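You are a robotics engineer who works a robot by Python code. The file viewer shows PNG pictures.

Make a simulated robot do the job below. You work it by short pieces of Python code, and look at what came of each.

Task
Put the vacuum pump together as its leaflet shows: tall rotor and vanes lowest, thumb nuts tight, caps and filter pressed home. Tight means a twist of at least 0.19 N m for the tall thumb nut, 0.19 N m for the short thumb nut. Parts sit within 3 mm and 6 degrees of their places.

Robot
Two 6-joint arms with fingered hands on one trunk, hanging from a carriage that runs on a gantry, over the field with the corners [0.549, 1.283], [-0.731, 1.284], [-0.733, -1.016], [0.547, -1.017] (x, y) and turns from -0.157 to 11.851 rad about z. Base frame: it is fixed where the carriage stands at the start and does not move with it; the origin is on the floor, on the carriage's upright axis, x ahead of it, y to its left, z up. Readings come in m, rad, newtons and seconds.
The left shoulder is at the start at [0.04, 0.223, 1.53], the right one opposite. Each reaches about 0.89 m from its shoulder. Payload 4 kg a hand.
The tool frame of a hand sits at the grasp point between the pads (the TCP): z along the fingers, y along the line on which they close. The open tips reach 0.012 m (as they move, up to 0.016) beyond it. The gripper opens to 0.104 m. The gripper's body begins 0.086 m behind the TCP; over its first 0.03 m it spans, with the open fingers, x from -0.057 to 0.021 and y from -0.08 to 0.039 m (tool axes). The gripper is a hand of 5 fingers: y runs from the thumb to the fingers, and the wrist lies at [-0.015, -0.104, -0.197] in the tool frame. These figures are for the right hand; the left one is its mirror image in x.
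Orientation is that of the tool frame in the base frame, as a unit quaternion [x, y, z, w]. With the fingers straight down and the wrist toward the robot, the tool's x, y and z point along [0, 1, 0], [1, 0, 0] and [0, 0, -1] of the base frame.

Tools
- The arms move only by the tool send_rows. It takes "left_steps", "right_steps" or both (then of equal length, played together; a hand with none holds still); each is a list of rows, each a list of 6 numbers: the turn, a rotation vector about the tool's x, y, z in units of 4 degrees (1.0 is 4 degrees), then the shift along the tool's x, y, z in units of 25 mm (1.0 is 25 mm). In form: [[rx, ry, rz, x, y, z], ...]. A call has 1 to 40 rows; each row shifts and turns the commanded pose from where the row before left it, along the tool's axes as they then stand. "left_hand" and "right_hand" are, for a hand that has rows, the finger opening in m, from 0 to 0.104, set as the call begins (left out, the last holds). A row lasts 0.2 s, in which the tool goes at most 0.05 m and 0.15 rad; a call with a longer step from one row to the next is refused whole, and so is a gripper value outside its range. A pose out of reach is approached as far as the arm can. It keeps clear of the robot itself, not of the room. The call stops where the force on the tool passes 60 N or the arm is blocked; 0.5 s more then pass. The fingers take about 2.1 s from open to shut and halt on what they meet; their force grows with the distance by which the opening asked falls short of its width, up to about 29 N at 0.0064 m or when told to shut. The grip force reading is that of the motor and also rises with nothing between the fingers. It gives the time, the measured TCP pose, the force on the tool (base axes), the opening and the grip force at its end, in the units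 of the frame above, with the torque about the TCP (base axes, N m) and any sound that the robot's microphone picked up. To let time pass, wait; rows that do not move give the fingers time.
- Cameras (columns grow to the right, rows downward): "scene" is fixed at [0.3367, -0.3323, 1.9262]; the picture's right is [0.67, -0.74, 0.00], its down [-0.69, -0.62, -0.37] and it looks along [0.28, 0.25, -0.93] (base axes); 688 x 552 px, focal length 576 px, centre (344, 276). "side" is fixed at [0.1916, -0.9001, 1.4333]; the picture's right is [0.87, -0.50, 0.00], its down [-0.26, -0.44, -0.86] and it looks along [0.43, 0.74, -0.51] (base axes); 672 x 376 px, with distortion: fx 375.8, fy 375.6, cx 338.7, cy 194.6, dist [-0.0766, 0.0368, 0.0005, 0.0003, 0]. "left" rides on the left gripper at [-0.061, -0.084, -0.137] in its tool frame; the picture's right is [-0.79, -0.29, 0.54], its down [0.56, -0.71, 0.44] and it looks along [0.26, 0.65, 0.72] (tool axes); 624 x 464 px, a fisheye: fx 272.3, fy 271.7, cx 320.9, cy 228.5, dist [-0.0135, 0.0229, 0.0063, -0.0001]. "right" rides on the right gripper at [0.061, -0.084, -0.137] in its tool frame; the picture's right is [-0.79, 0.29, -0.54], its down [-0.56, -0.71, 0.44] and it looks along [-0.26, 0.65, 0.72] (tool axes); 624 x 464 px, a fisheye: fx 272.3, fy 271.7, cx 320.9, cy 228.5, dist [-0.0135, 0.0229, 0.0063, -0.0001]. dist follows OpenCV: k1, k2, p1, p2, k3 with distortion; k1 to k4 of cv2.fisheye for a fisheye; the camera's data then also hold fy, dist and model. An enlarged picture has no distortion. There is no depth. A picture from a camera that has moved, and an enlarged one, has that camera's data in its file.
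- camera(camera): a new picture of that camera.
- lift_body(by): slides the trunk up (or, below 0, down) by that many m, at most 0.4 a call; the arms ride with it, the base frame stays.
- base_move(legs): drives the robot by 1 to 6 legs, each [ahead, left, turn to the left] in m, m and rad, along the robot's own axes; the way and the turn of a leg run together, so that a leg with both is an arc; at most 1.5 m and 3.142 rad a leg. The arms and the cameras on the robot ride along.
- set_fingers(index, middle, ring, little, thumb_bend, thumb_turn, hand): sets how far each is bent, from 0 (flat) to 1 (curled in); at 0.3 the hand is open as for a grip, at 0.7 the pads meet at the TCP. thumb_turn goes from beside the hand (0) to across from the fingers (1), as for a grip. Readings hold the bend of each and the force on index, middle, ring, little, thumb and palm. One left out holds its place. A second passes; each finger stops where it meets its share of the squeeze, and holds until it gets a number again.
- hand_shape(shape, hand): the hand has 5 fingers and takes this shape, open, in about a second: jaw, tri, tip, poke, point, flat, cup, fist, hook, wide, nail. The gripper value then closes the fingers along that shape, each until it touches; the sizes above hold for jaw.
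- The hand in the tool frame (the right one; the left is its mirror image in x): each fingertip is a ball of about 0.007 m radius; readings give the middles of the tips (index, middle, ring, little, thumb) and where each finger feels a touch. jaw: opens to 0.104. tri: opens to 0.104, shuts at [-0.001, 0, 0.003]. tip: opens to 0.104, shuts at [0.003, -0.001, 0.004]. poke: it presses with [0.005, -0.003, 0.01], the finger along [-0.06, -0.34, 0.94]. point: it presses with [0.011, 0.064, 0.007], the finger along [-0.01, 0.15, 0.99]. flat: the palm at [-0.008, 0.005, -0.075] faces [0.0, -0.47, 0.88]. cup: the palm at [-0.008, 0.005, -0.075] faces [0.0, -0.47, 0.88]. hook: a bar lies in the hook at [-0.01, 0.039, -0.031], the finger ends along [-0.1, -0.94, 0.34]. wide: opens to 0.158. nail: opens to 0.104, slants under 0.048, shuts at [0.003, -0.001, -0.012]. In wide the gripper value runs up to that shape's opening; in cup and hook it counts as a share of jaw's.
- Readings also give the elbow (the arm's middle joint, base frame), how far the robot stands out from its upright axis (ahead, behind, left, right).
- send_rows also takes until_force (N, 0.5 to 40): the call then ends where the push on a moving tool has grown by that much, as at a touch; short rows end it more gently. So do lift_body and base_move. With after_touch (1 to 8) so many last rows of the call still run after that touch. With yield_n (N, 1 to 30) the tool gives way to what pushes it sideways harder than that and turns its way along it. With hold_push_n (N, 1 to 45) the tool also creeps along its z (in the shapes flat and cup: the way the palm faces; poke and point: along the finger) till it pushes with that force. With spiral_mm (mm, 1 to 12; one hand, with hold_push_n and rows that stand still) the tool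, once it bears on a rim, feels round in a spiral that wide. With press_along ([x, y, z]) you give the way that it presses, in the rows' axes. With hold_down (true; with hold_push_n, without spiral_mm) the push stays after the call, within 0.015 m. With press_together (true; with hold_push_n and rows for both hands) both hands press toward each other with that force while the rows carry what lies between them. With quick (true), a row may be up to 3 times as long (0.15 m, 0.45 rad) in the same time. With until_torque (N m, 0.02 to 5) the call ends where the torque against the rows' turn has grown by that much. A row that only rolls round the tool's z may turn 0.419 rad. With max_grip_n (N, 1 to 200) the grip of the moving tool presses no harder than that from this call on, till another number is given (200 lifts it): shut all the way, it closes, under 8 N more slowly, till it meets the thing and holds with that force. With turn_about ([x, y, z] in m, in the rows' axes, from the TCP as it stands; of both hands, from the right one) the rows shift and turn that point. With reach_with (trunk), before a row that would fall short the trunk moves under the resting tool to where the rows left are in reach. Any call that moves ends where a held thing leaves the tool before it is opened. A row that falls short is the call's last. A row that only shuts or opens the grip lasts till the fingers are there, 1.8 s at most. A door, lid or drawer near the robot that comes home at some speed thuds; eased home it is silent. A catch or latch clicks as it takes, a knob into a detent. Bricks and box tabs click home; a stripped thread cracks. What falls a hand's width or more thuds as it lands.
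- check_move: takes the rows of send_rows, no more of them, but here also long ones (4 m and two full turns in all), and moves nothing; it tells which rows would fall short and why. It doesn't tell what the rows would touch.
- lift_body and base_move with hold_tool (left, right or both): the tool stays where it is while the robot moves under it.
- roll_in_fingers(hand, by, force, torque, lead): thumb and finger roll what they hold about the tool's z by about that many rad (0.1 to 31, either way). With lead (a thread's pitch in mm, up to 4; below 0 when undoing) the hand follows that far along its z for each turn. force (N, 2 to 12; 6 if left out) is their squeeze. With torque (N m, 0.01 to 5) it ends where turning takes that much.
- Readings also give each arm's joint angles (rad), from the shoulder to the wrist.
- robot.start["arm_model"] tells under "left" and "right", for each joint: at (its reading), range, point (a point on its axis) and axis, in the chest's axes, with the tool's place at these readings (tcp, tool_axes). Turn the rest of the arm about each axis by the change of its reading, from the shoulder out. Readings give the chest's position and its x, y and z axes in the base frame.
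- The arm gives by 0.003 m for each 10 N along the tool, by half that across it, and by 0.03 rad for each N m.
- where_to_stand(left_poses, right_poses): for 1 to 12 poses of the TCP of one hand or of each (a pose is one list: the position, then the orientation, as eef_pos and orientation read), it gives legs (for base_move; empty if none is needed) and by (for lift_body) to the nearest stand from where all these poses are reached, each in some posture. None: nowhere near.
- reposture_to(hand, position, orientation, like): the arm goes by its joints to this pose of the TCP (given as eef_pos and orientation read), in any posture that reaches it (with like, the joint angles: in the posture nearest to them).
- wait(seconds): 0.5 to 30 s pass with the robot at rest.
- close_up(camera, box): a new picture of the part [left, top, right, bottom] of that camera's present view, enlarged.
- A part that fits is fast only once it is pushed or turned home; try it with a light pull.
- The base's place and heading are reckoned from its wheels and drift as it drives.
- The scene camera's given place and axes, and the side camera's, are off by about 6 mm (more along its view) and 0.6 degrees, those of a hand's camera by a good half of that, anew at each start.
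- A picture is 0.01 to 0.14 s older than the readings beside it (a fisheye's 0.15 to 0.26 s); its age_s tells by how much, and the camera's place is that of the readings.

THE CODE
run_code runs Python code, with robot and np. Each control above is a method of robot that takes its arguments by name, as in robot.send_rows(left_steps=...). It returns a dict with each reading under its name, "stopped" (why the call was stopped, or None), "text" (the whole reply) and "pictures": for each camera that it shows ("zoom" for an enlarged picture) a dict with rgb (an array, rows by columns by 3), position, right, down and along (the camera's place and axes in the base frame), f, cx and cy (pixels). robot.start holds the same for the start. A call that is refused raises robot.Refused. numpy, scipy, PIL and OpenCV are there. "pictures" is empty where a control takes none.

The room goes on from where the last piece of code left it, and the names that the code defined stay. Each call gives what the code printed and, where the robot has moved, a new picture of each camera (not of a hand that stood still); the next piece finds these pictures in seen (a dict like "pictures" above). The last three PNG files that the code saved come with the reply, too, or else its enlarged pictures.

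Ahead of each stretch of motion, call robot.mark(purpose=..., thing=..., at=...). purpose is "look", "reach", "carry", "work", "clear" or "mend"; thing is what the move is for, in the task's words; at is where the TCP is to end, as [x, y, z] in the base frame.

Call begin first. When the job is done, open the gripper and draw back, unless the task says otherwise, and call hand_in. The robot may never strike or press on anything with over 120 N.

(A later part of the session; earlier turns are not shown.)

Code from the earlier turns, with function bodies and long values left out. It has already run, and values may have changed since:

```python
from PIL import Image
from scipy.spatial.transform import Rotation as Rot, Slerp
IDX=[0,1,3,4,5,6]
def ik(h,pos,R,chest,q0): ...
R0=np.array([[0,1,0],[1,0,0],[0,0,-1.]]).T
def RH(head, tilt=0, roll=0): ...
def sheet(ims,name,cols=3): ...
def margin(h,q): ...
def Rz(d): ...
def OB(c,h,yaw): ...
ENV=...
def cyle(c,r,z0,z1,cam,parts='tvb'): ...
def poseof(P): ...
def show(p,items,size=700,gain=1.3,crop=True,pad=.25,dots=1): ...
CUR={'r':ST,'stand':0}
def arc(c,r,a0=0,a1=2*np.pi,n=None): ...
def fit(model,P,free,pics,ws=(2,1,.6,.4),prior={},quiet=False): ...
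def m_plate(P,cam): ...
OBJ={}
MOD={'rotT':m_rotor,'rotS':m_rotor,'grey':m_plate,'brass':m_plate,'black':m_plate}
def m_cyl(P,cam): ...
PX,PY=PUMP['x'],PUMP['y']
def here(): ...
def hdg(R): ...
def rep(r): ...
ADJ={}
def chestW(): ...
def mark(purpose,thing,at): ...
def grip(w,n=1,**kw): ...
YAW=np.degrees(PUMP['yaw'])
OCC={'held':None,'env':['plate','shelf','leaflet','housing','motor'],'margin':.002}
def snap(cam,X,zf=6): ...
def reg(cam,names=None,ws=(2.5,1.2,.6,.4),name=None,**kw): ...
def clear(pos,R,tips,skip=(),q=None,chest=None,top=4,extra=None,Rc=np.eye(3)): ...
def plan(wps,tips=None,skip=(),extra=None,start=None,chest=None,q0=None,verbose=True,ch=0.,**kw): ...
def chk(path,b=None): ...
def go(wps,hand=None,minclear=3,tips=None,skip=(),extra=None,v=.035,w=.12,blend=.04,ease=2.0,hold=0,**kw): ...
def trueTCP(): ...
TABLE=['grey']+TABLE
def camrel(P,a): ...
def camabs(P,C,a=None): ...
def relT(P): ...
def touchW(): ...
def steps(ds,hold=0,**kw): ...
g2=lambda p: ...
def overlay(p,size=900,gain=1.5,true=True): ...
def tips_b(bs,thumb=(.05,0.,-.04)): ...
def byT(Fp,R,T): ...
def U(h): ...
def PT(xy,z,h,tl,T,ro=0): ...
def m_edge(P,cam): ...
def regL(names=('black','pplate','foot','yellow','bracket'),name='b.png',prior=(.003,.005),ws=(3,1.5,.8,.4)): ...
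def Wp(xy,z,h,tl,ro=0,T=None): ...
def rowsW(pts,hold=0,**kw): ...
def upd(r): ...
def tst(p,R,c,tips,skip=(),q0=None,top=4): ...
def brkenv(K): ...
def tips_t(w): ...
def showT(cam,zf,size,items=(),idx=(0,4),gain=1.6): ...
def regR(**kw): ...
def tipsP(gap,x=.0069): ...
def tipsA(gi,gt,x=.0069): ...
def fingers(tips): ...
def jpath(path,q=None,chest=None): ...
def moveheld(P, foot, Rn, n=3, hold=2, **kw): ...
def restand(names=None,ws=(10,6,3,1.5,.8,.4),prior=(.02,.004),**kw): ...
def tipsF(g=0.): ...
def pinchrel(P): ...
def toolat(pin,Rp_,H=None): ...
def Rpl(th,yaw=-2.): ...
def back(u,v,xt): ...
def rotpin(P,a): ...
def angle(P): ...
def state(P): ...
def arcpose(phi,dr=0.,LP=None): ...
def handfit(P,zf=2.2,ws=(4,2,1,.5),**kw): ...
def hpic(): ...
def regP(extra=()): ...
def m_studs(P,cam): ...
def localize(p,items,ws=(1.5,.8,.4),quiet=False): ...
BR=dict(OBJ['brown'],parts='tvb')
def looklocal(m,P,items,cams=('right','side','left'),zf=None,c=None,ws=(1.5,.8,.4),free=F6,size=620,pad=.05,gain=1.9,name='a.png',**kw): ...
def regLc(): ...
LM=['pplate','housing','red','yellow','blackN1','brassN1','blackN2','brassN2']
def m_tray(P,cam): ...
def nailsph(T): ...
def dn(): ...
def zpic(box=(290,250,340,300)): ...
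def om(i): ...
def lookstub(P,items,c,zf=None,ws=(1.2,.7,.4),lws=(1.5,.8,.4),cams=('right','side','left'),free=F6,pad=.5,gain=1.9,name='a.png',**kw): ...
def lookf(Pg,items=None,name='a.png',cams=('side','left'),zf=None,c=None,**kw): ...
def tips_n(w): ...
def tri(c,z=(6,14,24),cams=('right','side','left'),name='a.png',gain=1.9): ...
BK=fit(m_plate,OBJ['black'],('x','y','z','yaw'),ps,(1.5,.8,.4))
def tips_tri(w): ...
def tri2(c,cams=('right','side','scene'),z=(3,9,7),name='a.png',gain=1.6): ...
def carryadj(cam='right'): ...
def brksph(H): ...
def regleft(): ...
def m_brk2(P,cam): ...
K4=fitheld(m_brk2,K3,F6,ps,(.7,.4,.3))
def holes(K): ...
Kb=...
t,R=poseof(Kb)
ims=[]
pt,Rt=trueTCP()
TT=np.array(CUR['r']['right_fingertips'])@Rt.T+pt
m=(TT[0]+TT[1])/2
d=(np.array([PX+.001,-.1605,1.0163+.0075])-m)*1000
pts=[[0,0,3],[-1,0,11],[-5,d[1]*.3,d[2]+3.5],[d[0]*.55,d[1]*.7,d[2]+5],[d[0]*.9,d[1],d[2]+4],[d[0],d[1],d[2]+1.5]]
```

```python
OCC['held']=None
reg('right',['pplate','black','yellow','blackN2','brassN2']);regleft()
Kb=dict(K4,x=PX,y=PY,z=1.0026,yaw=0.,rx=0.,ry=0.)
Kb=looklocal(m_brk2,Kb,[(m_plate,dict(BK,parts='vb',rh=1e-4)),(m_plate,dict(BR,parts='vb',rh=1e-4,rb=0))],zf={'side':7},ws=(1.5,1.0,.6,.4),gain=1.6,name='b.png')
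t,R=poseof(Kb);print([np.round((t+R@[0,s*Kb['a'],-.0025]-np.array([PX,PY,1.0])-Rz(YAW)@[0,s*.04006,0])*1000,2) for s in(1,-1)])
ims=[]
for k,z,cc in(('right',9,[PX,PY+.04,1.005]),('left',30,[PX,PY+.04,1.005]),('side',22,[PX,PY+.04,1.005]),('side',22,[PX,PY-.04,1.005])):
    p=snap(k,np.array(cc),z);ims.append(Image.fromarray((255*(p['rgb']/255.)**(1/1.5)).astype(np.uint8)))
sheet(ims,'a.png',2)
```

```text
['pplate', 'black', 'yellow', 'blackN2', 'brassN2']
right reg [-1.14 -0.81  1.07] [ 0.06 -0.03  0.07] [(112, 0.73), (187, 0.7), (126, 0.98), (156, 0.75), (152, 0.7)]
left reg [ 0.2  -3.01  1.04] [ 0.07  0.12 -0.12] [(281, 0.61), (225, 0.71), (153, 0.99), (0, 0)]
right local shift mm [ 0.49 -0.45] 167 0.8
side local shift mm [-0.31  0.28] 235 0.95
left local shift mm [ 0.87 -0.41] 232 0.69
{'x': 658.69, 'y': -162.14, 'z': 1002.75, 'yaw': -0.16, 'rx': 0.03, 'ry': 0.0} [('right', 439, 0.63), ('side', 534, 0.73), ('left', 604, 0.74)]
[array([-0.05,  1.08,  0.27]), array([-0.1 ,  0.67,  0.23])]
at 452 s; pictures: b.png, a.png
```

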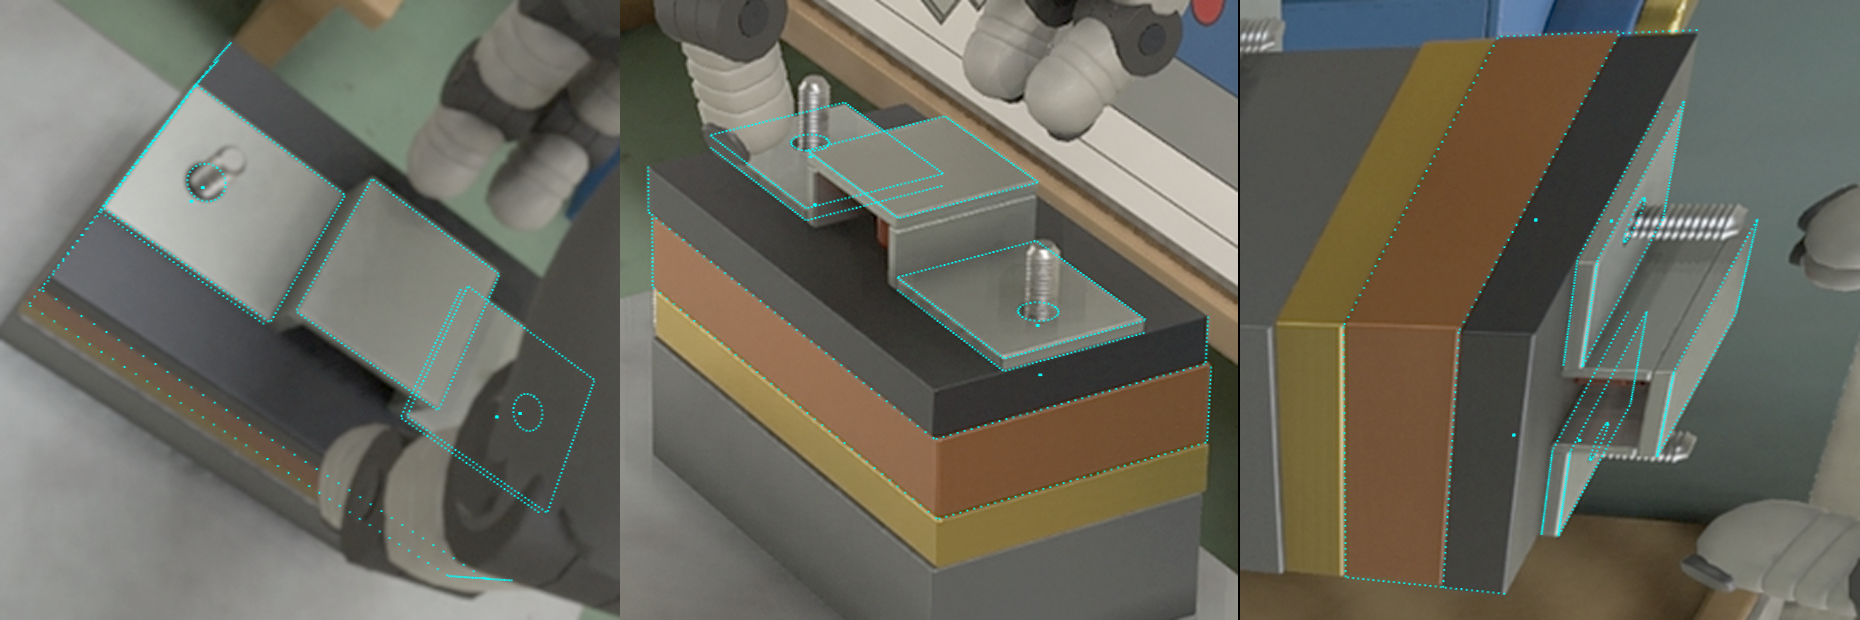

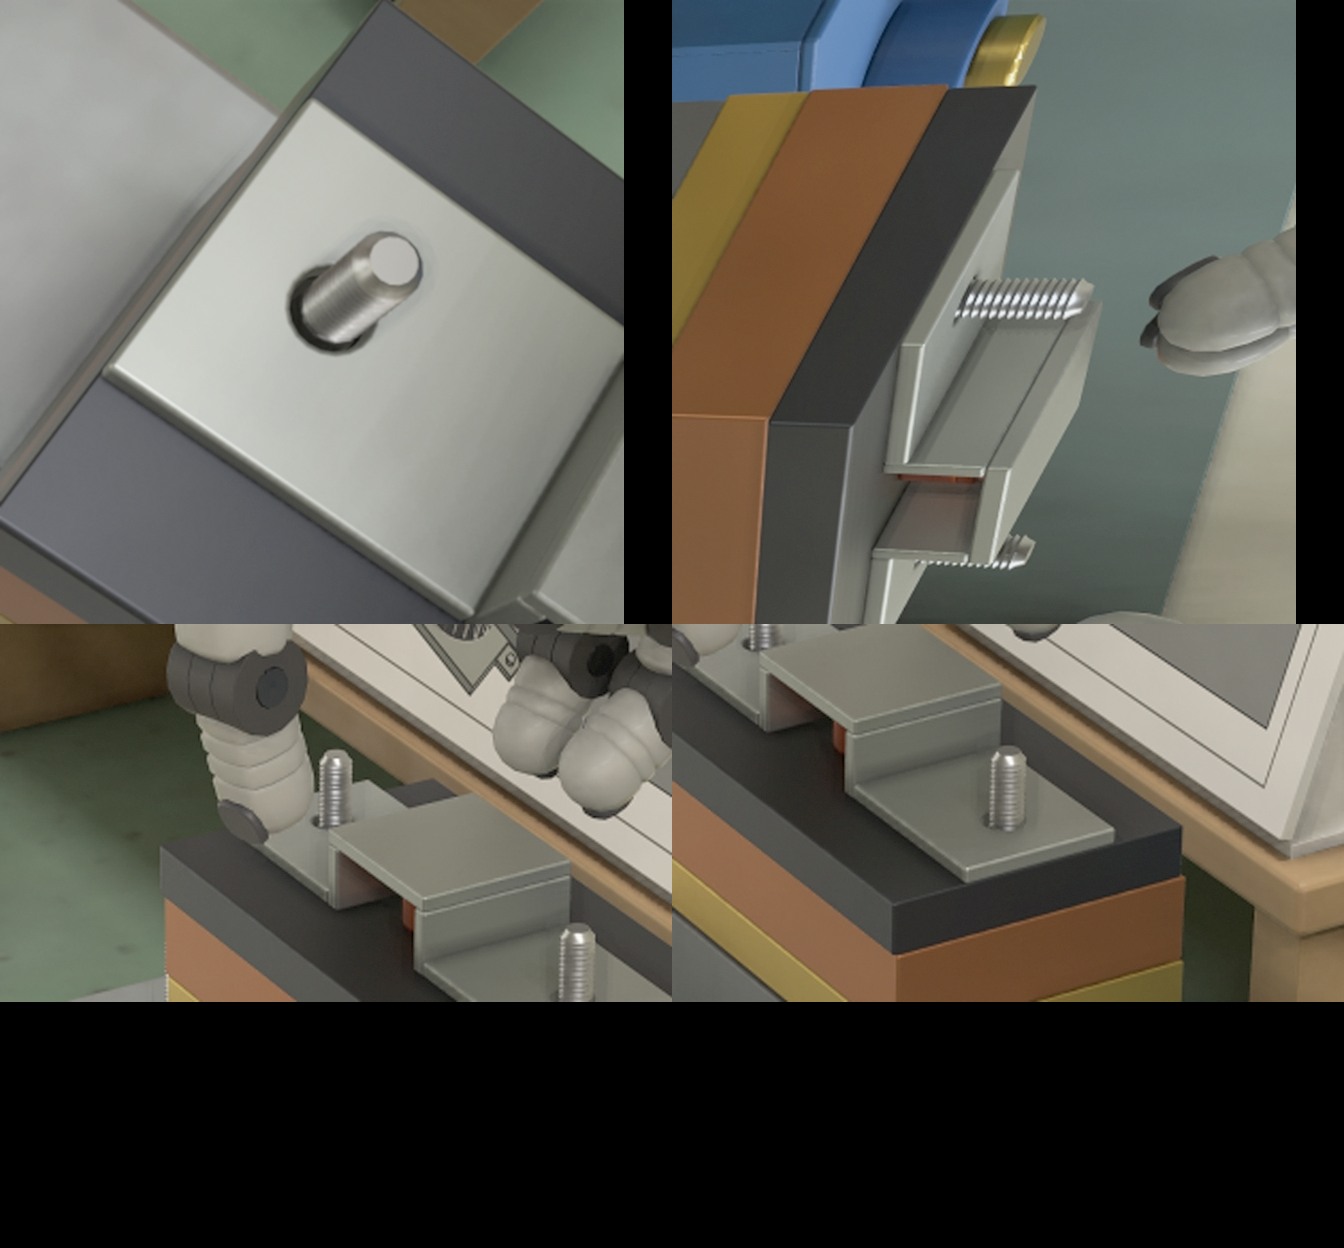

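```python
OBJ['bracket']=Kb;MOD['bracket']=m_brk2
ENV['bracket']=(lambda a,b:(lambda P: np.minimum(a(P),b(P))))(OB([PX,PY+.0008,1.0014],[.015,.0525,.0014],0),OB([PX,PY+.0008,1.0075],[.015,.0163,.0075],0))
c,Rc=chestW();N=OBJ['brassN2']
T=tips_t(.04);gm=(tips_t(.025)[0]+tips_t(.025)[4])/2;print(gm)
q0=np.array(CUR['r']['right_joint angles'])
for head in (-45,-30,-15,0,15):
    R=RH(head);p=np.array([N['x'],N['y'],N['z']-.006])-R@gm
    q,e=ik('right',Rc.T@(p-c)+c,Rc.T@R,c,q0);print(head,round(e,4),np.round(q[IDX],2),np.round(margin('right',q),2),clear(p,R,T,('brassN2',),q,c,3,None,Rc))
for sy in (.04,-.04):
  for head in (-30,-15,0,15,30,45):
    R=RH(head);p=np.array([PX,PY+sy,1.036])-R@gm
    q,e=ik('right',Rc.T@(p-c)+c,Rc.T@R,c,q0);print(sy,head,round(e,4),np.round(q[IDX],2),np.round(margin('right',q),2),clear(p-[0,0,.014],R,T,(),q,c,3,None,Rc))
```

```text
[ 0.0036 -0.0007  0.0032]
-45 0.0 [-0.09  0.84  1.    0.57 -0.53  0.61] [1.06 1.24 0.97 2.29 1.48 2.39] [(12.4, 'table', 'i'), (27.0, 'rail', 'i'), (85.0, 'blackN2', 'i')]
-30 0.0 [-0.07  0.89  0.96  1.01 -0.49  0.02] [1.08 1.29 0.92 1.86 1.52 2.98] [(12.4, 'table', 'i'), (20.4, 'rail', 'i'), (76.3, 'blackN2', 'i')]
-15 0.0 [ 0.06  0.92  0.78  1.46 -0.61 -0.67] [1.21 1.32 0.74 1.4  1.4  2.33] [(12.4, 'table', 'i'), (14.3, 'rail', 'i'), (69.5, 'blackN2', 'i')]
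0 0.0062 [ 0.37  0.91  0.38  1.61 -0.84 -1.3 ] [1.53 1.31 0.34 1.26 1.16 1.71] [(10.1, 'rail', 'i'), (12.4, 'table', 'i'), (65.4, 'blackN2', 'i')]
15 0.0227 [ 0.39  0.92  0.38  1.61 -0.96 -1.52] [1.54 1.32 0.34 1.25 1.05 1.49] [(9.7, 'rail', 'i'), (12.4, 'table', 'i'), (64.7, 'blackN2', 'i')]
0.04 -30 0.0 [ 0.   -0.17  2.15 -0.45 -1.54  0.35] [1.16 0.23 0.37 2.41 0.47 2.66] [(11.2, 'bracket', 'i'), (14.8, 'stack', 'i'), (17.7, 'studL', 'i')]
0.04 -15 0.0 [-0.02 -0.06  2.21 -0.2  -1.55  0.18] [1.13 0.35 0.31 2.66 0.46 2.82] [(14.8, 'stack', 'i'), (15.4, 'bracket', 'i'), (17.7, 'studL', 'i')]
0.04 0 0.0 [-0.04  0.09  2.24  0.07 -1.55  0.06] [1.11 0.5  0.27 2.79 0.45 2.94] [(14.8, 'stack', 'i'), (15.2, 'bracket', 'i'), (17.7, 'studL', 'i')]
0.04 15 0.0 [-0.05  0.26  2.25  0.35 -1.53 -0.05] [1.11 0.66 0.27 2.51 0.48 2.95] [(10.8, 'bracket', 't'), (14.8, 'stack', 'i'), (17.7, 'studL', 'i')]
0.04 30 0.0 [-0.03  0.4   2.22  0.62 -1.5  -0.2 ] [1.12 0.8  0.29 2.24 0.51 2.8 ] [(5.0, 'bracket', 't'), (15.4, 'stack', 'i'), (17.7, 'studL', 'i')]
0.04 45 0.0 [ 0.01  0.49  2.17  0.86 -1.51 -0.4 ] [1.16 0.9  0.34 2.01 0.5  2.6 ] [(1.0, 'bracket', 't'), (13.8, 'stub', 't'), (16.0, 'stack', 't')]
-0.04 -30 0.0 [-0.04  0.23  2.16 -0.12 -1.57  0.57] [1.11 0.63 0.35 2.75 0.44 2.43] [(12.2, 'bracket', 't'), (14.8, 'stack', 'i'), (17.7, 'studR', 'i')]
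-0.04 -15 0.0 [-0.1   0.39  2.2   0.14 -1.48  0.46] [1.05 0.8  0.31 2.72 0.53 2.54] [(14.8, 'stack', 'i'), (15.4, 'bracket', 'i'), (17.7, 'studR', 'i')]
-0.04 0 0.0 [-0.15  0.57  2.21  0.4  -1.35  0.34] [1.   0.97 0.3  2.46 0.66 2.66] [(14.8, 'stack', 'i'), (15.2, 'bracket', 'i'), (17.7, 'studR', 'i')]
-0.04 15 0.0 [-0.17  0.73  2.19  0.66 -1.22  0.16] [0.98 1.14 0.33 2.2  0.79 2.84] [(10.8, 'bracket', 'i'), (14.8, 'stack', 'i'), (17.7, 'studR', 'i')]
-0.04 30 0.0 [-0.15  0.84  2.14  0.92 -1.16 -0.1 ] [1.   1.24 0.38 1.94 0.85 2.9 ] [(4.5, 'bracket', 'i'), (14.8, 'stack', 'i'), (17.7, 'studR', 'i')]
-0.04 45 0.0 [-0.08  0.87  2.06  1.16 -1.21 -0.42] [1.07 1.28 0.45 1.7  0.8  2.59] [(0.1, 'bracket', 'i'), (13.2, 'stub', 'i'), (14.8, 'stack', 'i')]
at 452 s; pictures: none, as the robot has not moved
```

```python
R=RH(-28);pg=np.array([N['x'],N['y'],N['z']-.005])-R@gm
p0,R0n=here();T=tips_t(.042)
wps=[(p0+[-.003,-.01,.025],R0n),(np.array([.62,-.33,1.03]),RH(-15,0,-3)),(pg+[0,.02,.07],R),(pg+[0,0,.035],R),(pg+[0,0,.008],R)]
path=plan(wps,tips=tips_t(.08),v=.04,skip=('brassN2',));print(chk(path))
path=plan(wps,tips=T,v=.04)
mark('reach','tall thumb nut',pg)
r=upd(robot.hand_shape(shape='tip',hand='right'));rep(r)
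go(wps,hand=.042,tips=T,v=.04,hold=2,minclear=2)
LM=['pplate','housing','red','yellow','blackN1','brassN1','blackN2','brassN2']
reg('right',LM,prior=(.01,.003),name='b.png')
pt,Rt=trueTCP();print((pt-pg)*1000,hdg(Rt));print(CUR['r']['right_fingertips'])
sheet([showT('right',4,620,[(m_cyl,N)]),showT('side',7,620,[(m_cyl,N)]),showT('scene',7,620,[(m_cyl,N)])],'a.png')
```

```text
15 rows ikerr 0.0138 margins [0.24 0.7  0.25 1.81 0.34 1.32] |j6|>0.26 qend [-0.1   0.92  0.99  1.06 -0.5  -0.01] 
   [(21.9, 'table', 'i', 0.98), (22.8, 'bracket', 'i', 0.0), (27.7, 'rail', 'i', 0.98), (28.3, 'stack', 'i', 0.0), (31.8, 'studR', 'i', 0.14), (33.0, 'stub', 'i', 0.0)]
right hand would fall short: row 6, 7, 8, 9, 10 (row 6: the arm can't take that pose from this posture; short by 0.013 m and 0.017 rad; another posture of the arm reaches the last pose; with reach_with the robot looks for a place from which the rows are in reach)
15 rows ikerr 0.0138 margins [0.24 0.7  0.25 1.81 0.34 1.32] |j6|>0.26 qend [-0.1   0.92  0.99  1.06 -0.5  -0.01] 
   [(8.9, 'brassN2', 'i', 0.98), (14.1, 'bracket', 'i', 0.0), (21.5, 'table', 'i', 0.98), (22.4, 'stub', 'i', 0.0), (24.1, 'rail', 'i', 0.98), (24.8, 'studR', 'i', 0.14)]
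t 452.5 stop:None W [ 0.6536 -0.1613  1.0379] [ 2.78 -6.36 -1.31] F [-0.1, 0.6, 0.1] M [-0.01, 0.03, 0.03] w 0.1014 ff [0.1, 0.0, 0.0, 0.1, 0.1, 0.1]
  > stops so far: 2
15 rows ikerr 0.0139 margins [0.24 0.7  0.25 1.8  0.34 1.31] |j6|>0.26 qend [-0.1   0.92  0.99  1.06 -0.5  -0.01] 
   [(8.9, 'brassN2', 'i', 0.98), (14.4, 'bracket', 'i', 0.0), (21.5, 'table', 'i', 0.98), (22.8, 'stub', 'i', 0.0), (24.1, 'rail', 'i', 0.98), (24.8, 'studR', 'i', 0.14)]
Traceback (most recent call last):
  File "code320", line 8, in <module>
    go(wps,hand=.042,tips=T,v=.04,hold=2,minclear=2)
    ~~^^^^^^^^^^^^^^^^^^^^^^^^^^^^^^^^^^^^^^^^^^^^^^
  File "code45", line 3, in go
    assert plan.worst>=minclear and plan.err<.002,'not clear'
           ^^^^^^^^^^^^^^^^^^^^^^^^^^^^^^^^^^^^^^
AssertionError: not clear
at 453 s; pictures: scene, right, side
```

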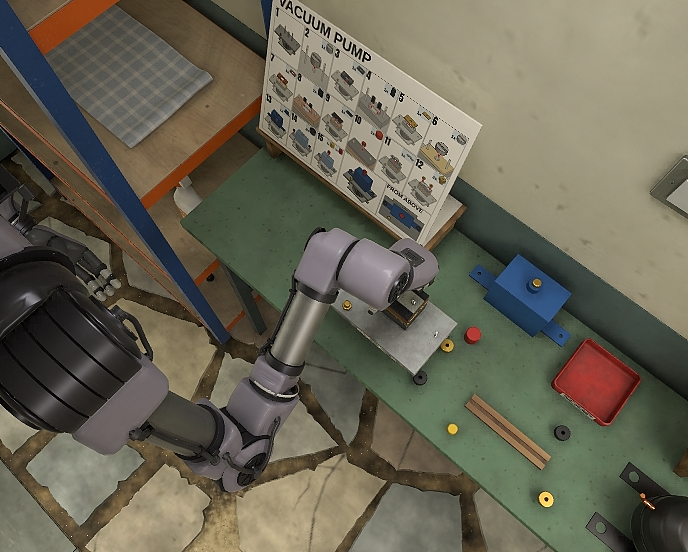

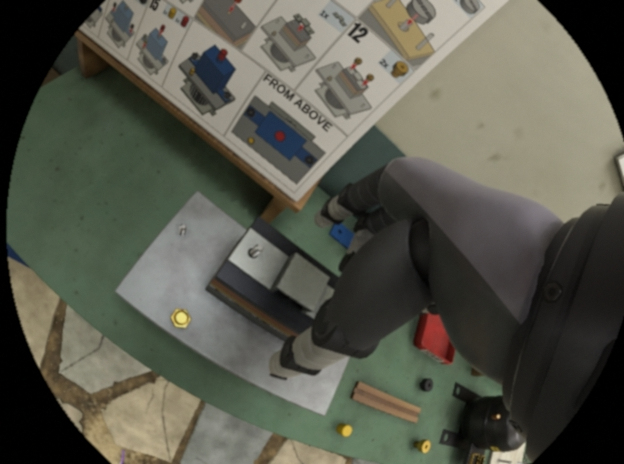

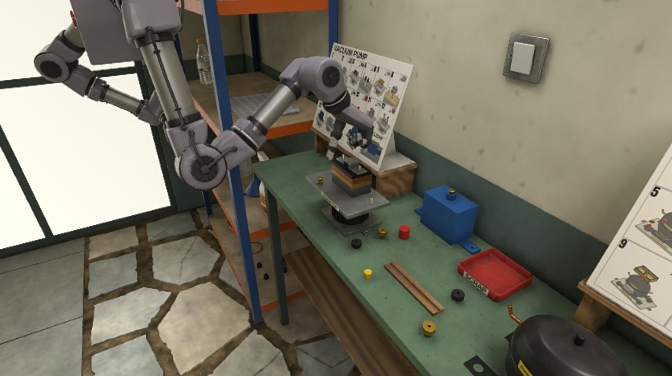

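```python
p0,R0n=here()
def trypath(wps,**kw):
    import io,contextlib
    f=io.StringIO()
    with contextlib.redirect_stdout(f): path=plan(wps,**kw)
    s=f.getvalue().split('\n');return path,s[0],plan.worst
for mid in ([.64,-.33,.99],[.63,-.36,.96]):
  for Rm in (RH(-15,0,-10),RH(-25,-5,-10),RH(-20,-10,-15)):
    wps=[(p0+[-.003,-.02,.02],RH(0,-6,-5)),(np.array([.65,-.26,1.04]),RH(-8,-6,-10)),(np.array(mid),Rm),(pg+[.005,.04,.06],RH(-28,-3,-4)),(pg+[0,0,.03],R),(pg+[0,0,.008],R)]
    path,s,w=trypath(wps,tips=T,v=.04);print(mid,np.round(hdg(Rm)),s,w,chk(path)[:40])
```

```text
[0.64, -0.33, 0.99] [-15.  -0. -10.] 15 rows ikerr 0.0000 margins [0.68 0.69 0.28 1.8  0.34 2.18] |j6|>0.50 qend [-0.1   0.92  0.99  1.06 -0.5  -0.01]  8.9 every row is in reach
[0.64, -0.33, 0.99] [-25.  -5. -10.] 15 rows ikerr 0.0000 margins [0.73 0.69 0.28 1.8  0.34 2.18] |j6|>0.50 qend [-0.1   0.92  0.99  1.06 -0.5  -0.01]  8.9 every row is in reach
[0.64, -0.33, 0.99] [-20. -10. -15.] 15 rows ikerr 0.0000 margins [0.75 0.69 0.28 1.8  0.34 2.29] |j6|>0.50 qend [-0.1   0.92  0.99  1.06 -0.5  -0.01]  8.9 every row is in reach
[0.63, -0.36, 0.96] [-15.  -0. -10.] 15 rows ikerr 0.0000 margins [0.71 0.69 0.28 1.8  0.34 2.24] |j6|>0.50 qend [-0.1   0.92  0.99  1.06 -0.5  -0.01]  8.9 every row is in reach
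[0.63, -0.36, 0.96] [-25.  -5. -10.] 15 rows ikerr 0.0000 margins [0.75 0.69 0.28 1.8  0.34 2.23] |j6|>0.50 qend [-0.1   0.92  0.99  1.06 -0.5  -0.01]  8.9 every row is in reach
[0.63, -0.36, 0.96] [-20. -10. -15.] 15 rows ikerr 0.0000 margins [0.77 0.69 0.28 1.8  0.34 2.34] |j6|>0.50 qend [-0.1   0.92  0.99  1.06 -0.5  -0.01]  8.9 every row is in reach
at 453 s; pictures: scene, side
```

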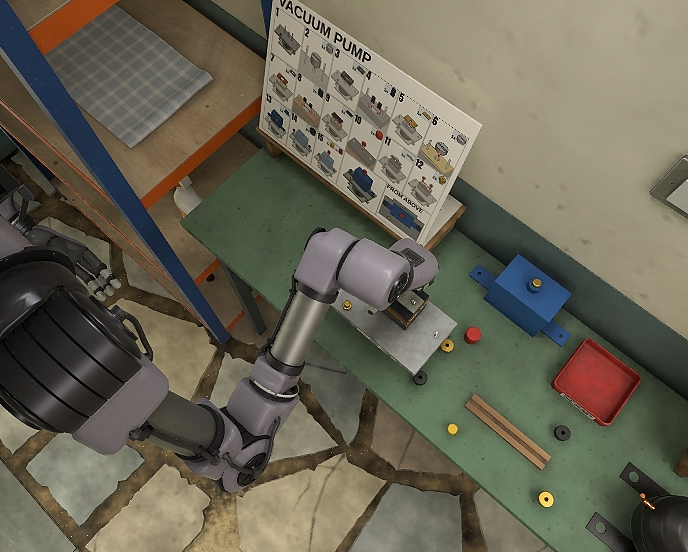

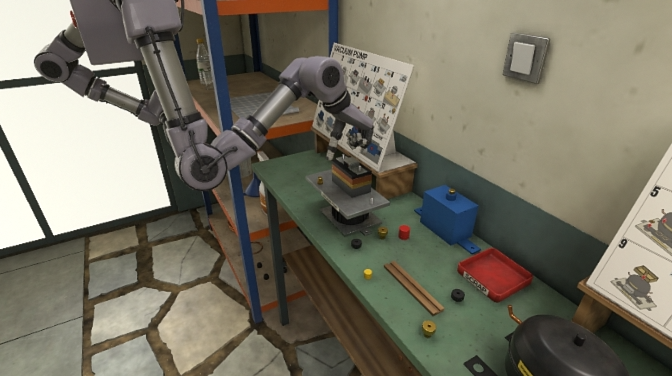

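```python
wps=[(p0+[-.003,-.02,.02],RH(0,-6,-5)),(np.array([.65,-.26,1.04]),RH(-8,-6,-10)),(np.array([.63,-.37,.975]),RH(-22,-5,-10)),(pg+[.005,.04,.06],RH(-28,-3,-4)),(pg+[0,0,.03],R),(pg+[0,0,.008],R)]
mark('reach','tall thumb nut',pg)
go(wps,hand=.042,tips=T,v=.04,hold=2,minclear=2)
LM=['pplate','housing','red','yellow','blackN1','brassN1','blackN2','brassN2']
reg('right',LM,prior=(.01,.003),name='b.png')
pt,Rt=trueTCP();print((pt-pg)*1000,hdg(Rt));print(CUR['r']['right_fingertips'])
sheet([showT('right',4,620,[(m_cyl,N)]),showT('side',7,620,[(m_cyl,N)]),showT('scene',7,620,[(m_cyl,N)])],'a.png')
```

```text
15 rows ikerr 0.0000 margins [0.73 0.69 0.28 1.8  0.34 2.23] |j6|>0.50 qend [-0.1   0.92  0.99  1.06 -0.5  -0.01] 
   [(8.9, 'brassN2', 'i', 0.99), (13.2, 'bracket', 'i', 0.0), (21.5, 'stub', 'i', 0.0), (21.5, 'table', 'i', 0.99), (23.6, 'studR', 'i', 0.12), (24.1, 'rail', 'i', 0.99)]
t 456.1 stop:None W [ 0.578  -0.5797  0.8683] [-27.98  -0.16  -0.04] F [-0.1, -1.6, -0.3] M [-0.03, 0.03, -0.01] w 0.0427 ff [0.0, 0.0, 0.0, 0.0, 0.1, 0.1]
  > right joints allow a turn about the tool's z of: [0.0, 0.0]
  > stops so far: 2
  miss mm [ 0.86  1.25 -1.71] deg [0.04 0.16 0.02]
['blackN2', 'brassN2']
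right reg [-2.46 -1.95 -1.57] [-0.02 -0.57  0.26] [(153, 0.84), (136, 0.87)]
[-0.5544 -1.4241  3.5778] [-27.7274   0.3523   0.2117]
[[0.0084, 0.028, 0.0047], [-0.0103, -0.0041, -0.0464], [-0.0263, -0.0072, -0.0559], [-0.0425, -0.0097, -0.0627], [0.0012, -0.0299, 0.0028]]
at 456 s; pictures: scene, right, side, b.png, a.png
```

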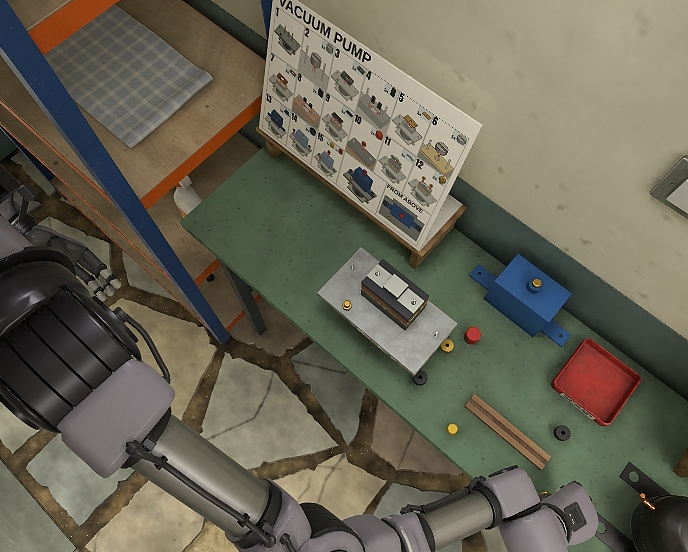

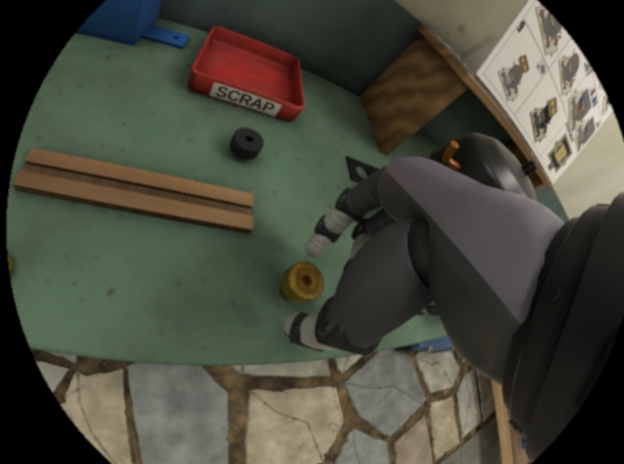

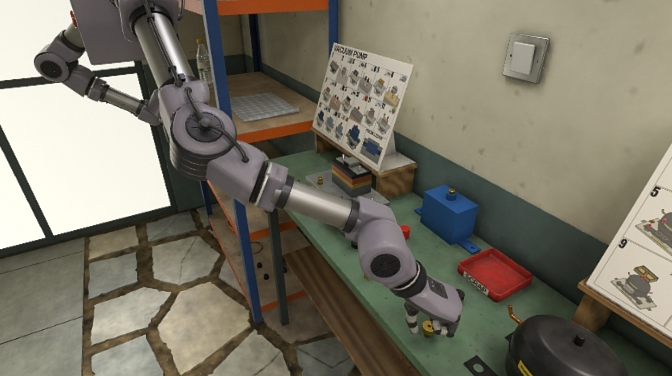

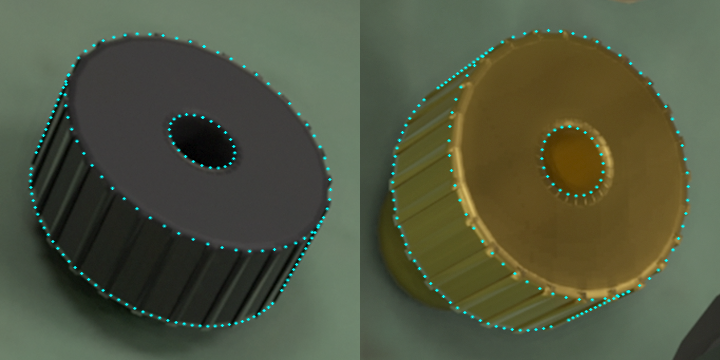

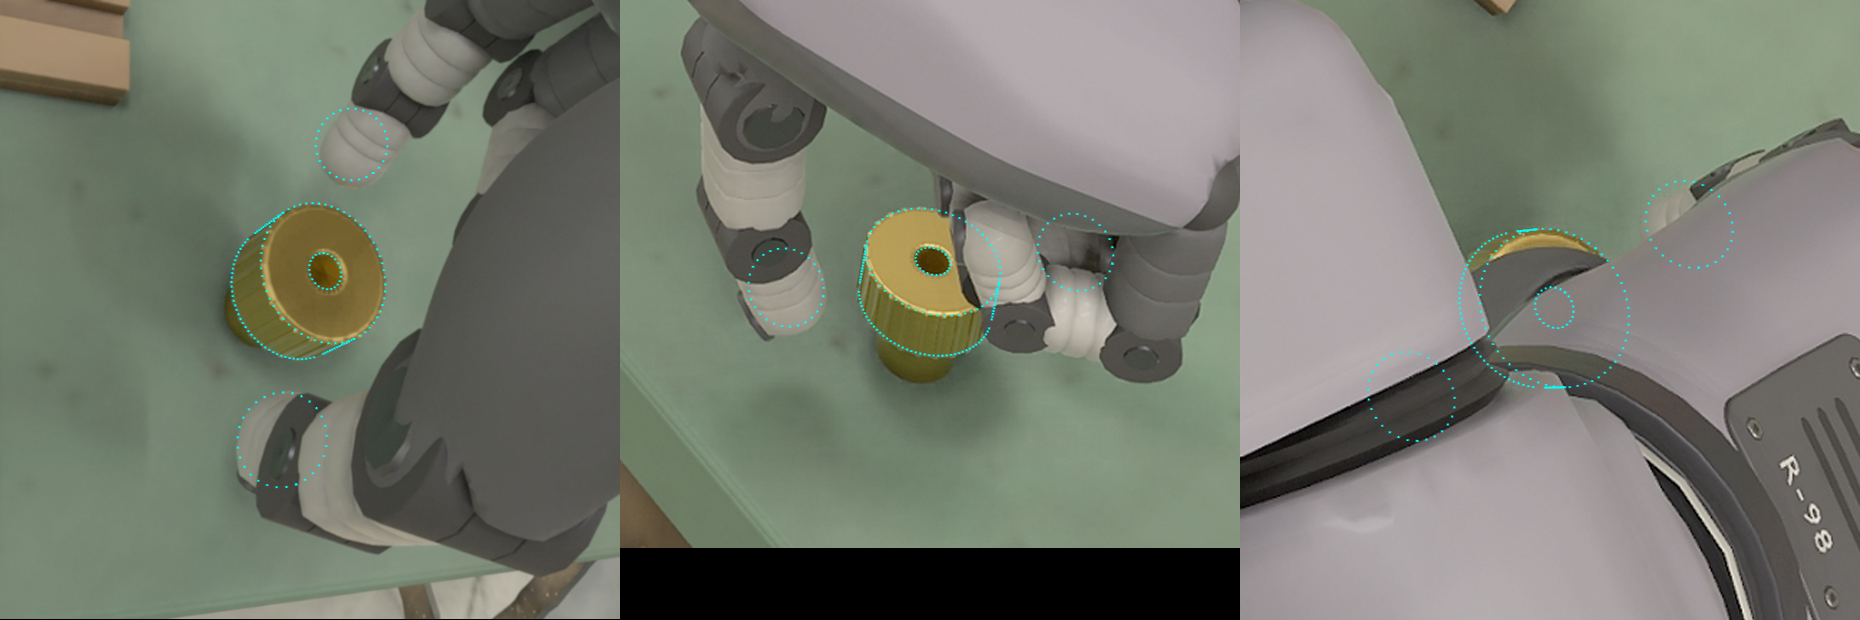

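```python
r=steps([[.2,.3,-1.8],[.3,.6,-3.2]],right_hand=.033)
r=grip(0.,2,max_grip_n=7.5)
reg('right',['blackN2'],prior=(.003,.001))
ps=[snap(k,poseof(N)[0]-[0,0,.01],z) for k,z in(('right',5),('side',8))]
OCC['held']=None
Nh=fit(m_cyl,dict(N,rx=0,ry=0),('x','y','z','rx','ry'),ps,(2,1.2,.7,.4))
sheet([show(p,[(m_cyl,Nh)],620,pad=.7,gain=1.6,dots=.5) for p in ps],'a.png');print(touchW())
```

```text
t 457.0 stop:None W [ 0.5774 -0.5792  0.8656] [-27.98  -0.12  -0.2 ] F [0.5, -1.0, 0.0] M [-0.01, 0.04, 0.0] w 0.0338 ff [0.0, 0.0, 0.0, 0.0, 0.0, 0.0]
  > right joints allow a turn about the tool's z of: [0.0, 0.0]
  > stops so far: 2
  tip [ 0.5981 -0.5825  0.8622] None
t 458.5 stop:None W [ 0.5773 -0.5793  0.8655] [-27.98  -0.12  -0.2 ] F [-0.9, -0.1, 1.4] M [-0.02, 0.01, 0.03] w 0.0182 ff [6.0, 0.0, 0.0, 0.2, 6.1, 0.1]
  > right joints allow a turn about the tool's z of: [0.0, 0.0]
  > stops so far: 2
  tips [[0.0076, 0.016, 0.0037], [-0.01, -0.0035, -0.0537], [-0.0268, -0.0066, -0.0618], [-0.0415, -0.0103, -0.0669], [-0.0004, -0.0174, 0.0027]] grip 6.7 bend [0.63, 0.97, 0.99, 1.0, 0.63, 1.0]
['blackN2']
right reg [-3.67 -1.42  0.04] [-0. -0. -0.] [(154, 0.85)]
{'x': 576.37, 'y': -576.55, 'z': 864.52, 'rx': 0.42, 'ry': 2.29} [('right', 97, 0.66), ('side', 60, 0.55)]
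[array([ 0.5918, -0.5778,  0.8618]), None, None, None, array([ 0.5675, -0.5716,  0.8627])]
at 458 s; pictures: scene, right, side, a.png
```

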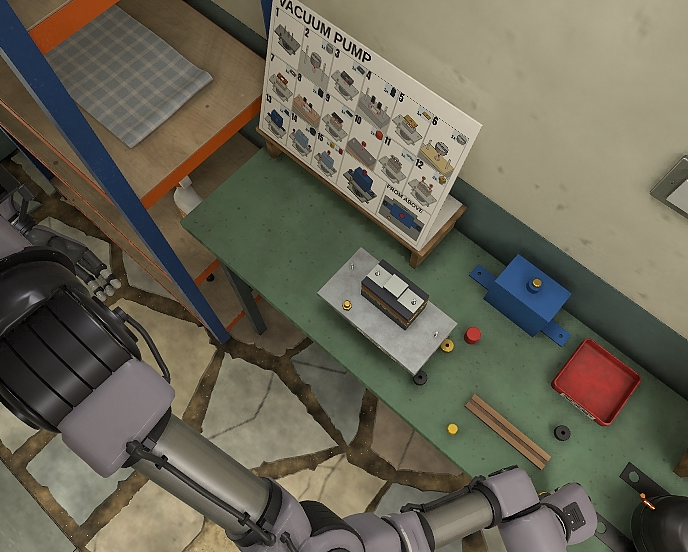

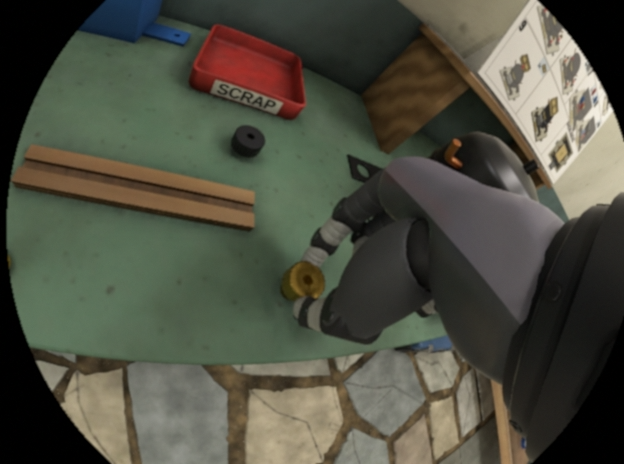

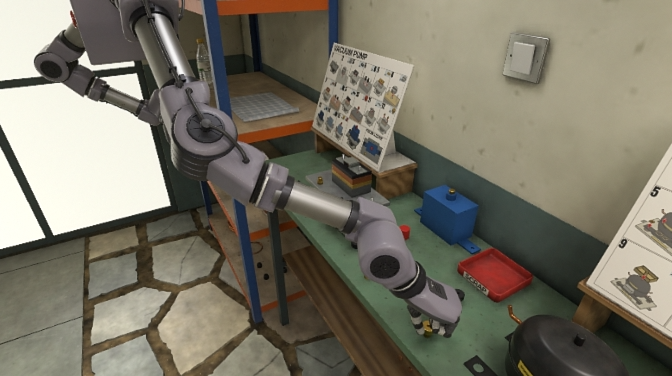

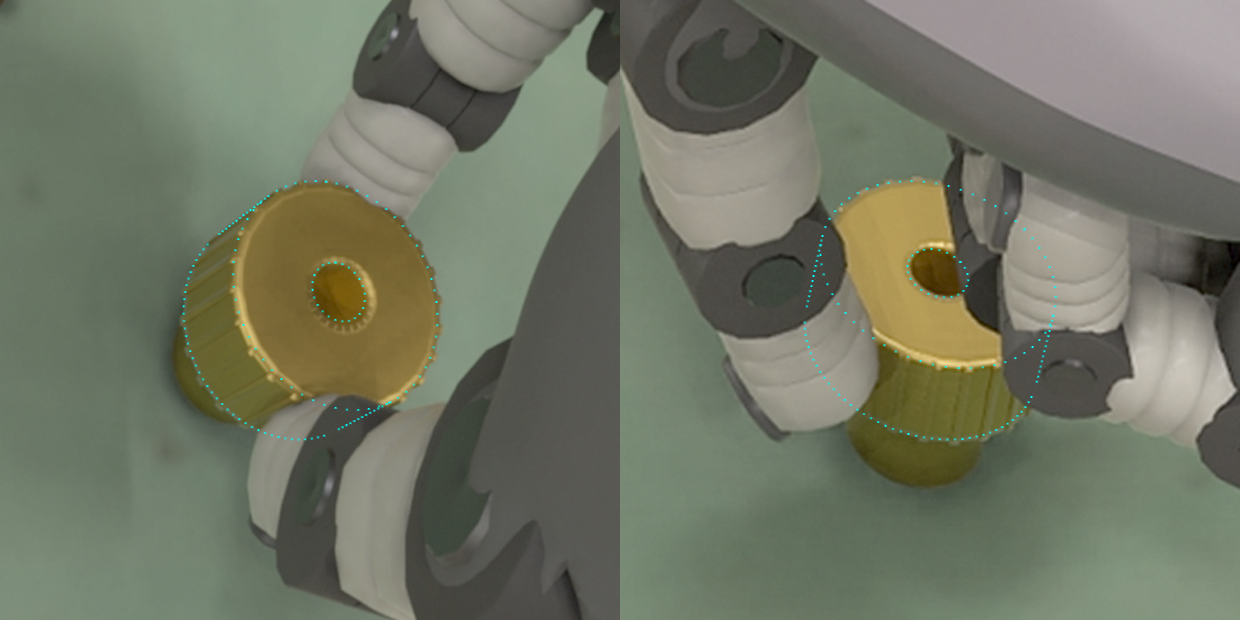

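```python
def m_nut(P,cam):
    out=cyle([0,0],P['r'],-P['hh'],0,cam,'tvb')+[arc([0,0,0],P['rh'])]
    st=np.vstack(cyle([0,0],P['rs'],-P['h'],-P['hh'],cam,'vb'))
    def vis():
        d=cam-st;ok=np.ones(len(st),bool)
        if cam[2]>-P['hh']:
            s=(-P['hh']-st[:,2])/d[:,2];X=st+d*s[:,None];ok=np.hypot(X[:,0],X[:,1])>P['r']+.0006
        return ok
    ok=vis()
    for c,k in zip(cyle([0,0],P['rs'],-P['h'],-P['hh'],cam,'vb'),np.cumsum([0]+[len(c) for c in cyle([0,0],P['rs'],-P['h'],-P['hh'],cam,'vb')])):
        o=ok[k:k+len(c)]
        if o.sum()>=3: out.append(c[o])
    return out
Nh=dict(Nh,hh=.0116,h=.0258,rs=.007,rh=.0033)
Nh=fit(m_nut,Nh,('x','y','z','rx','ry'),ps,(1.2,.7,.4))
Cn=camrel(Nh,ADJ['right']);print(relT(Nh)[0]*1000)
for L in (TABLE,LM):
    if 'brassN2' in L: L.remove('brassN2')
ENV.pop('brassN2',None)
mark('carry','tall thumb nut',[PX,PY+.04,1.04])
r=steps([[0,0,3],[0,1,11],[0,3,20]],hold=2)
reg('right',['blackN2'],prior=(.003,.001));Nh=camabs(Nh,Cn)
ps=[snap(k,poseof(Nh)[0]-[0,0,.01],z) for k,z in(('right',5),('side',8))]
Nh=fit(m_nut,Nh,('x','y','z','rx','ry'),ps,(2,1.2,.7,.4));Hn=relT(Nh);print(Hn[0]*1000,np.degrees(Rot.from_matrix(R0@Hn[1]).as_rotvec()))
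sheet([show(p,[(m_nut,Nh)],620,pad=.7,gain=1.6,dots=.5) for p in ps],'a.png')
```

```text
{'x': 576.25, 'y': -576.49, 'z': 864.54, 'rx': -0.3, 'ry': 1.01} [('right', 109, 0.72), ('side', 81, 0.57)]
[ 5.0738 -0.4902  0.9896]
t 459.7 stop:None W [ 0.5773 -0.5767  0.8848] [-27.98  -0.12  -0.2 ] F [0.0, 0.0, 0.1] M [0.03, 0.0, 0.03] w 0.0186 ff [6.5, 0.0, 0.0, 0.0, 6.5, 0.0]
  > right joints allow a turn about the tool's z of: [1.745, 0.0]
  > stops so far: 2
  tip [ 0.595  -0.5775  0.881 ] [array([ 0.5913, -0.5746,  0.88  ]), None, None, None, array([ 0.5678, -0.5677,  0.8819])]
['blackN2']
right reg [-0.84 -1.23 -0.25] [-0. -0. -0.] [(155, 0.73)]
{'x': 578.21, 'y': -572.35, 'z': 884.08, 'rx': -1.34, 'ry': 1.54} [('right', 116, 0.7), ('side', 86, 0.55)]
[ 5.8367 -0.8525  0.1615] [-1.5238  1.0248 27.9808]
at 460 s; pictures: scene, right, side, a.png
```

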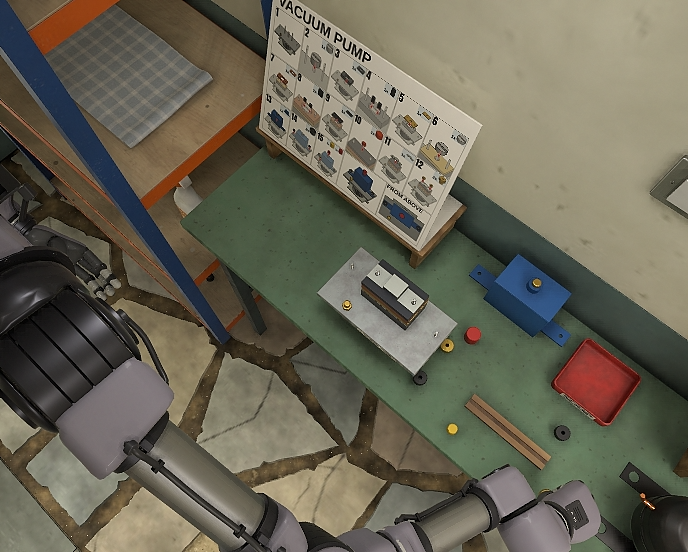

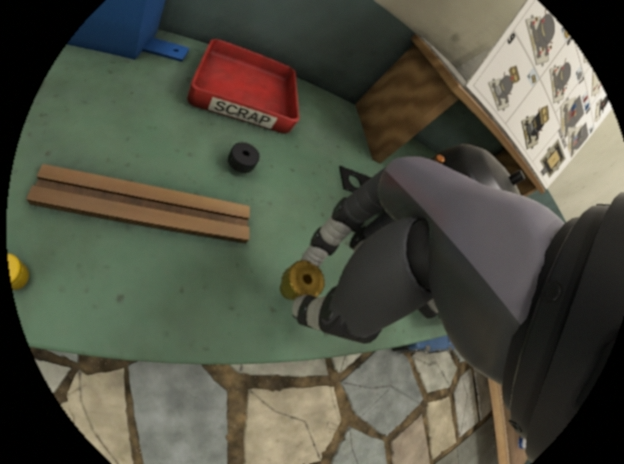

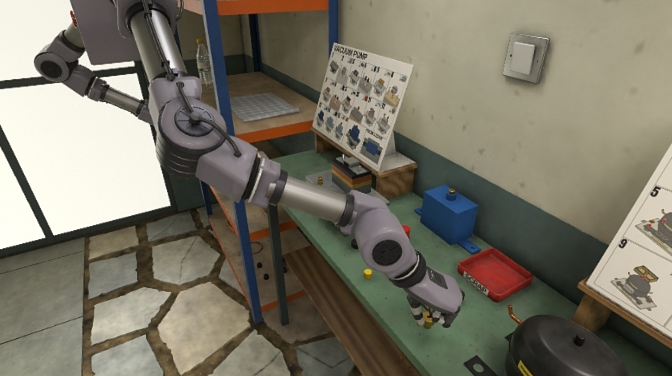

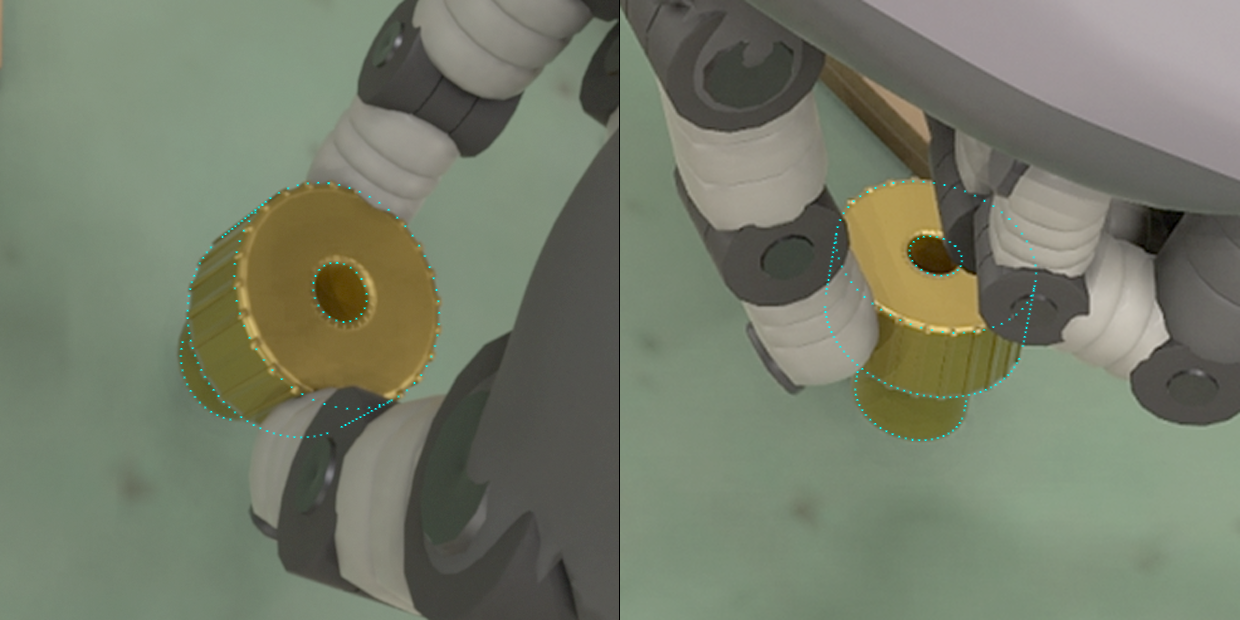

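```python
SL=np.array([PX,PY,1.0165])+Rz(YAW)@[0,.04006,0];SR=np.array([PX,PY,1.0165])+Rz(YAW)@[0,-.04006,0]
Cn=camrel(Nh,ADJ['right'])
def nutsph(P,H):
    S=[[ (P['r']-.004)*np.cos(a),(P['r']-.004)*np.sin(a),z,.004] for a in np.arange(0,6.28,.4) for z in(-.004,-P['hh']+.004)]+[[(P['rs']-.002)*np.cos(a),(P['rs']-.002)*np.sin(a),-P['h']+.002,.002] for a in np.arange(0,6.28,.5)]+[[0,0,-P['h']+.002,.002]]
    S=np.array(S);S[:,:3]=S[:,:3]@H[1].T+H[0];return S
exn=nutsph(Nh,Hn);R1=RH(0);p1=SL+[0,0,.007+Nh['h']]-R1@Hn[0];p0,R0n=here()
wps=[(p0+[.005,.04,.06],RH(-27,-3,-4)),(np.array([.635,-.38,1.0]),RH(-20,-5,-10)),(np.array([.652,-.26,1.065]),RH(-8,-4,-8)),(p1+[0,-.04,.024],RH(-2,-1,-2)),(p1+[0,0,.016],R1),(p1,R1)]
mark('carry','tall thumb nut',p1)
go(wps,extra=exn,v=.035,hold=2,minclear=4)
```

```text
18 rows ikerr 0.0000 margins [0.63 0.51 0.22 1.88 0.36 2.13] |j6|>0.50 qend [-0.02  0.11  2.26  0.08 -1.59  0.07] 
   [(6.5, 'studL', 'held', 0.99), (18.4, 'bracket', 'held', 0.99), (23.6, 'stack', 'held', 0.99), (24.1, 'table', 'held', 0.0), (25.2, 'studR', 'held', 0.79), (28.5, 'stub', 'held', 0.99)]
t 463.8 stop:None W [ 0.6604 -0.1277  1.0496] [-0.31  0.16  0.16] F [0.4, 0.4, -1.1] M [-0.01, 0.01, -0.03] w 0.0175 ff [6.1, 0.0, 0.0, 0.0, 6.2, 0.0]
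  > right joints allow a turn about the tool's z of: [0.524, -1.745]
  > stops so far: 2
  miss mm [0.69 1.1  0.14] deg [ 0.16 -0.16 -0.31]
at 464 s; pictures: scene, right, side
```

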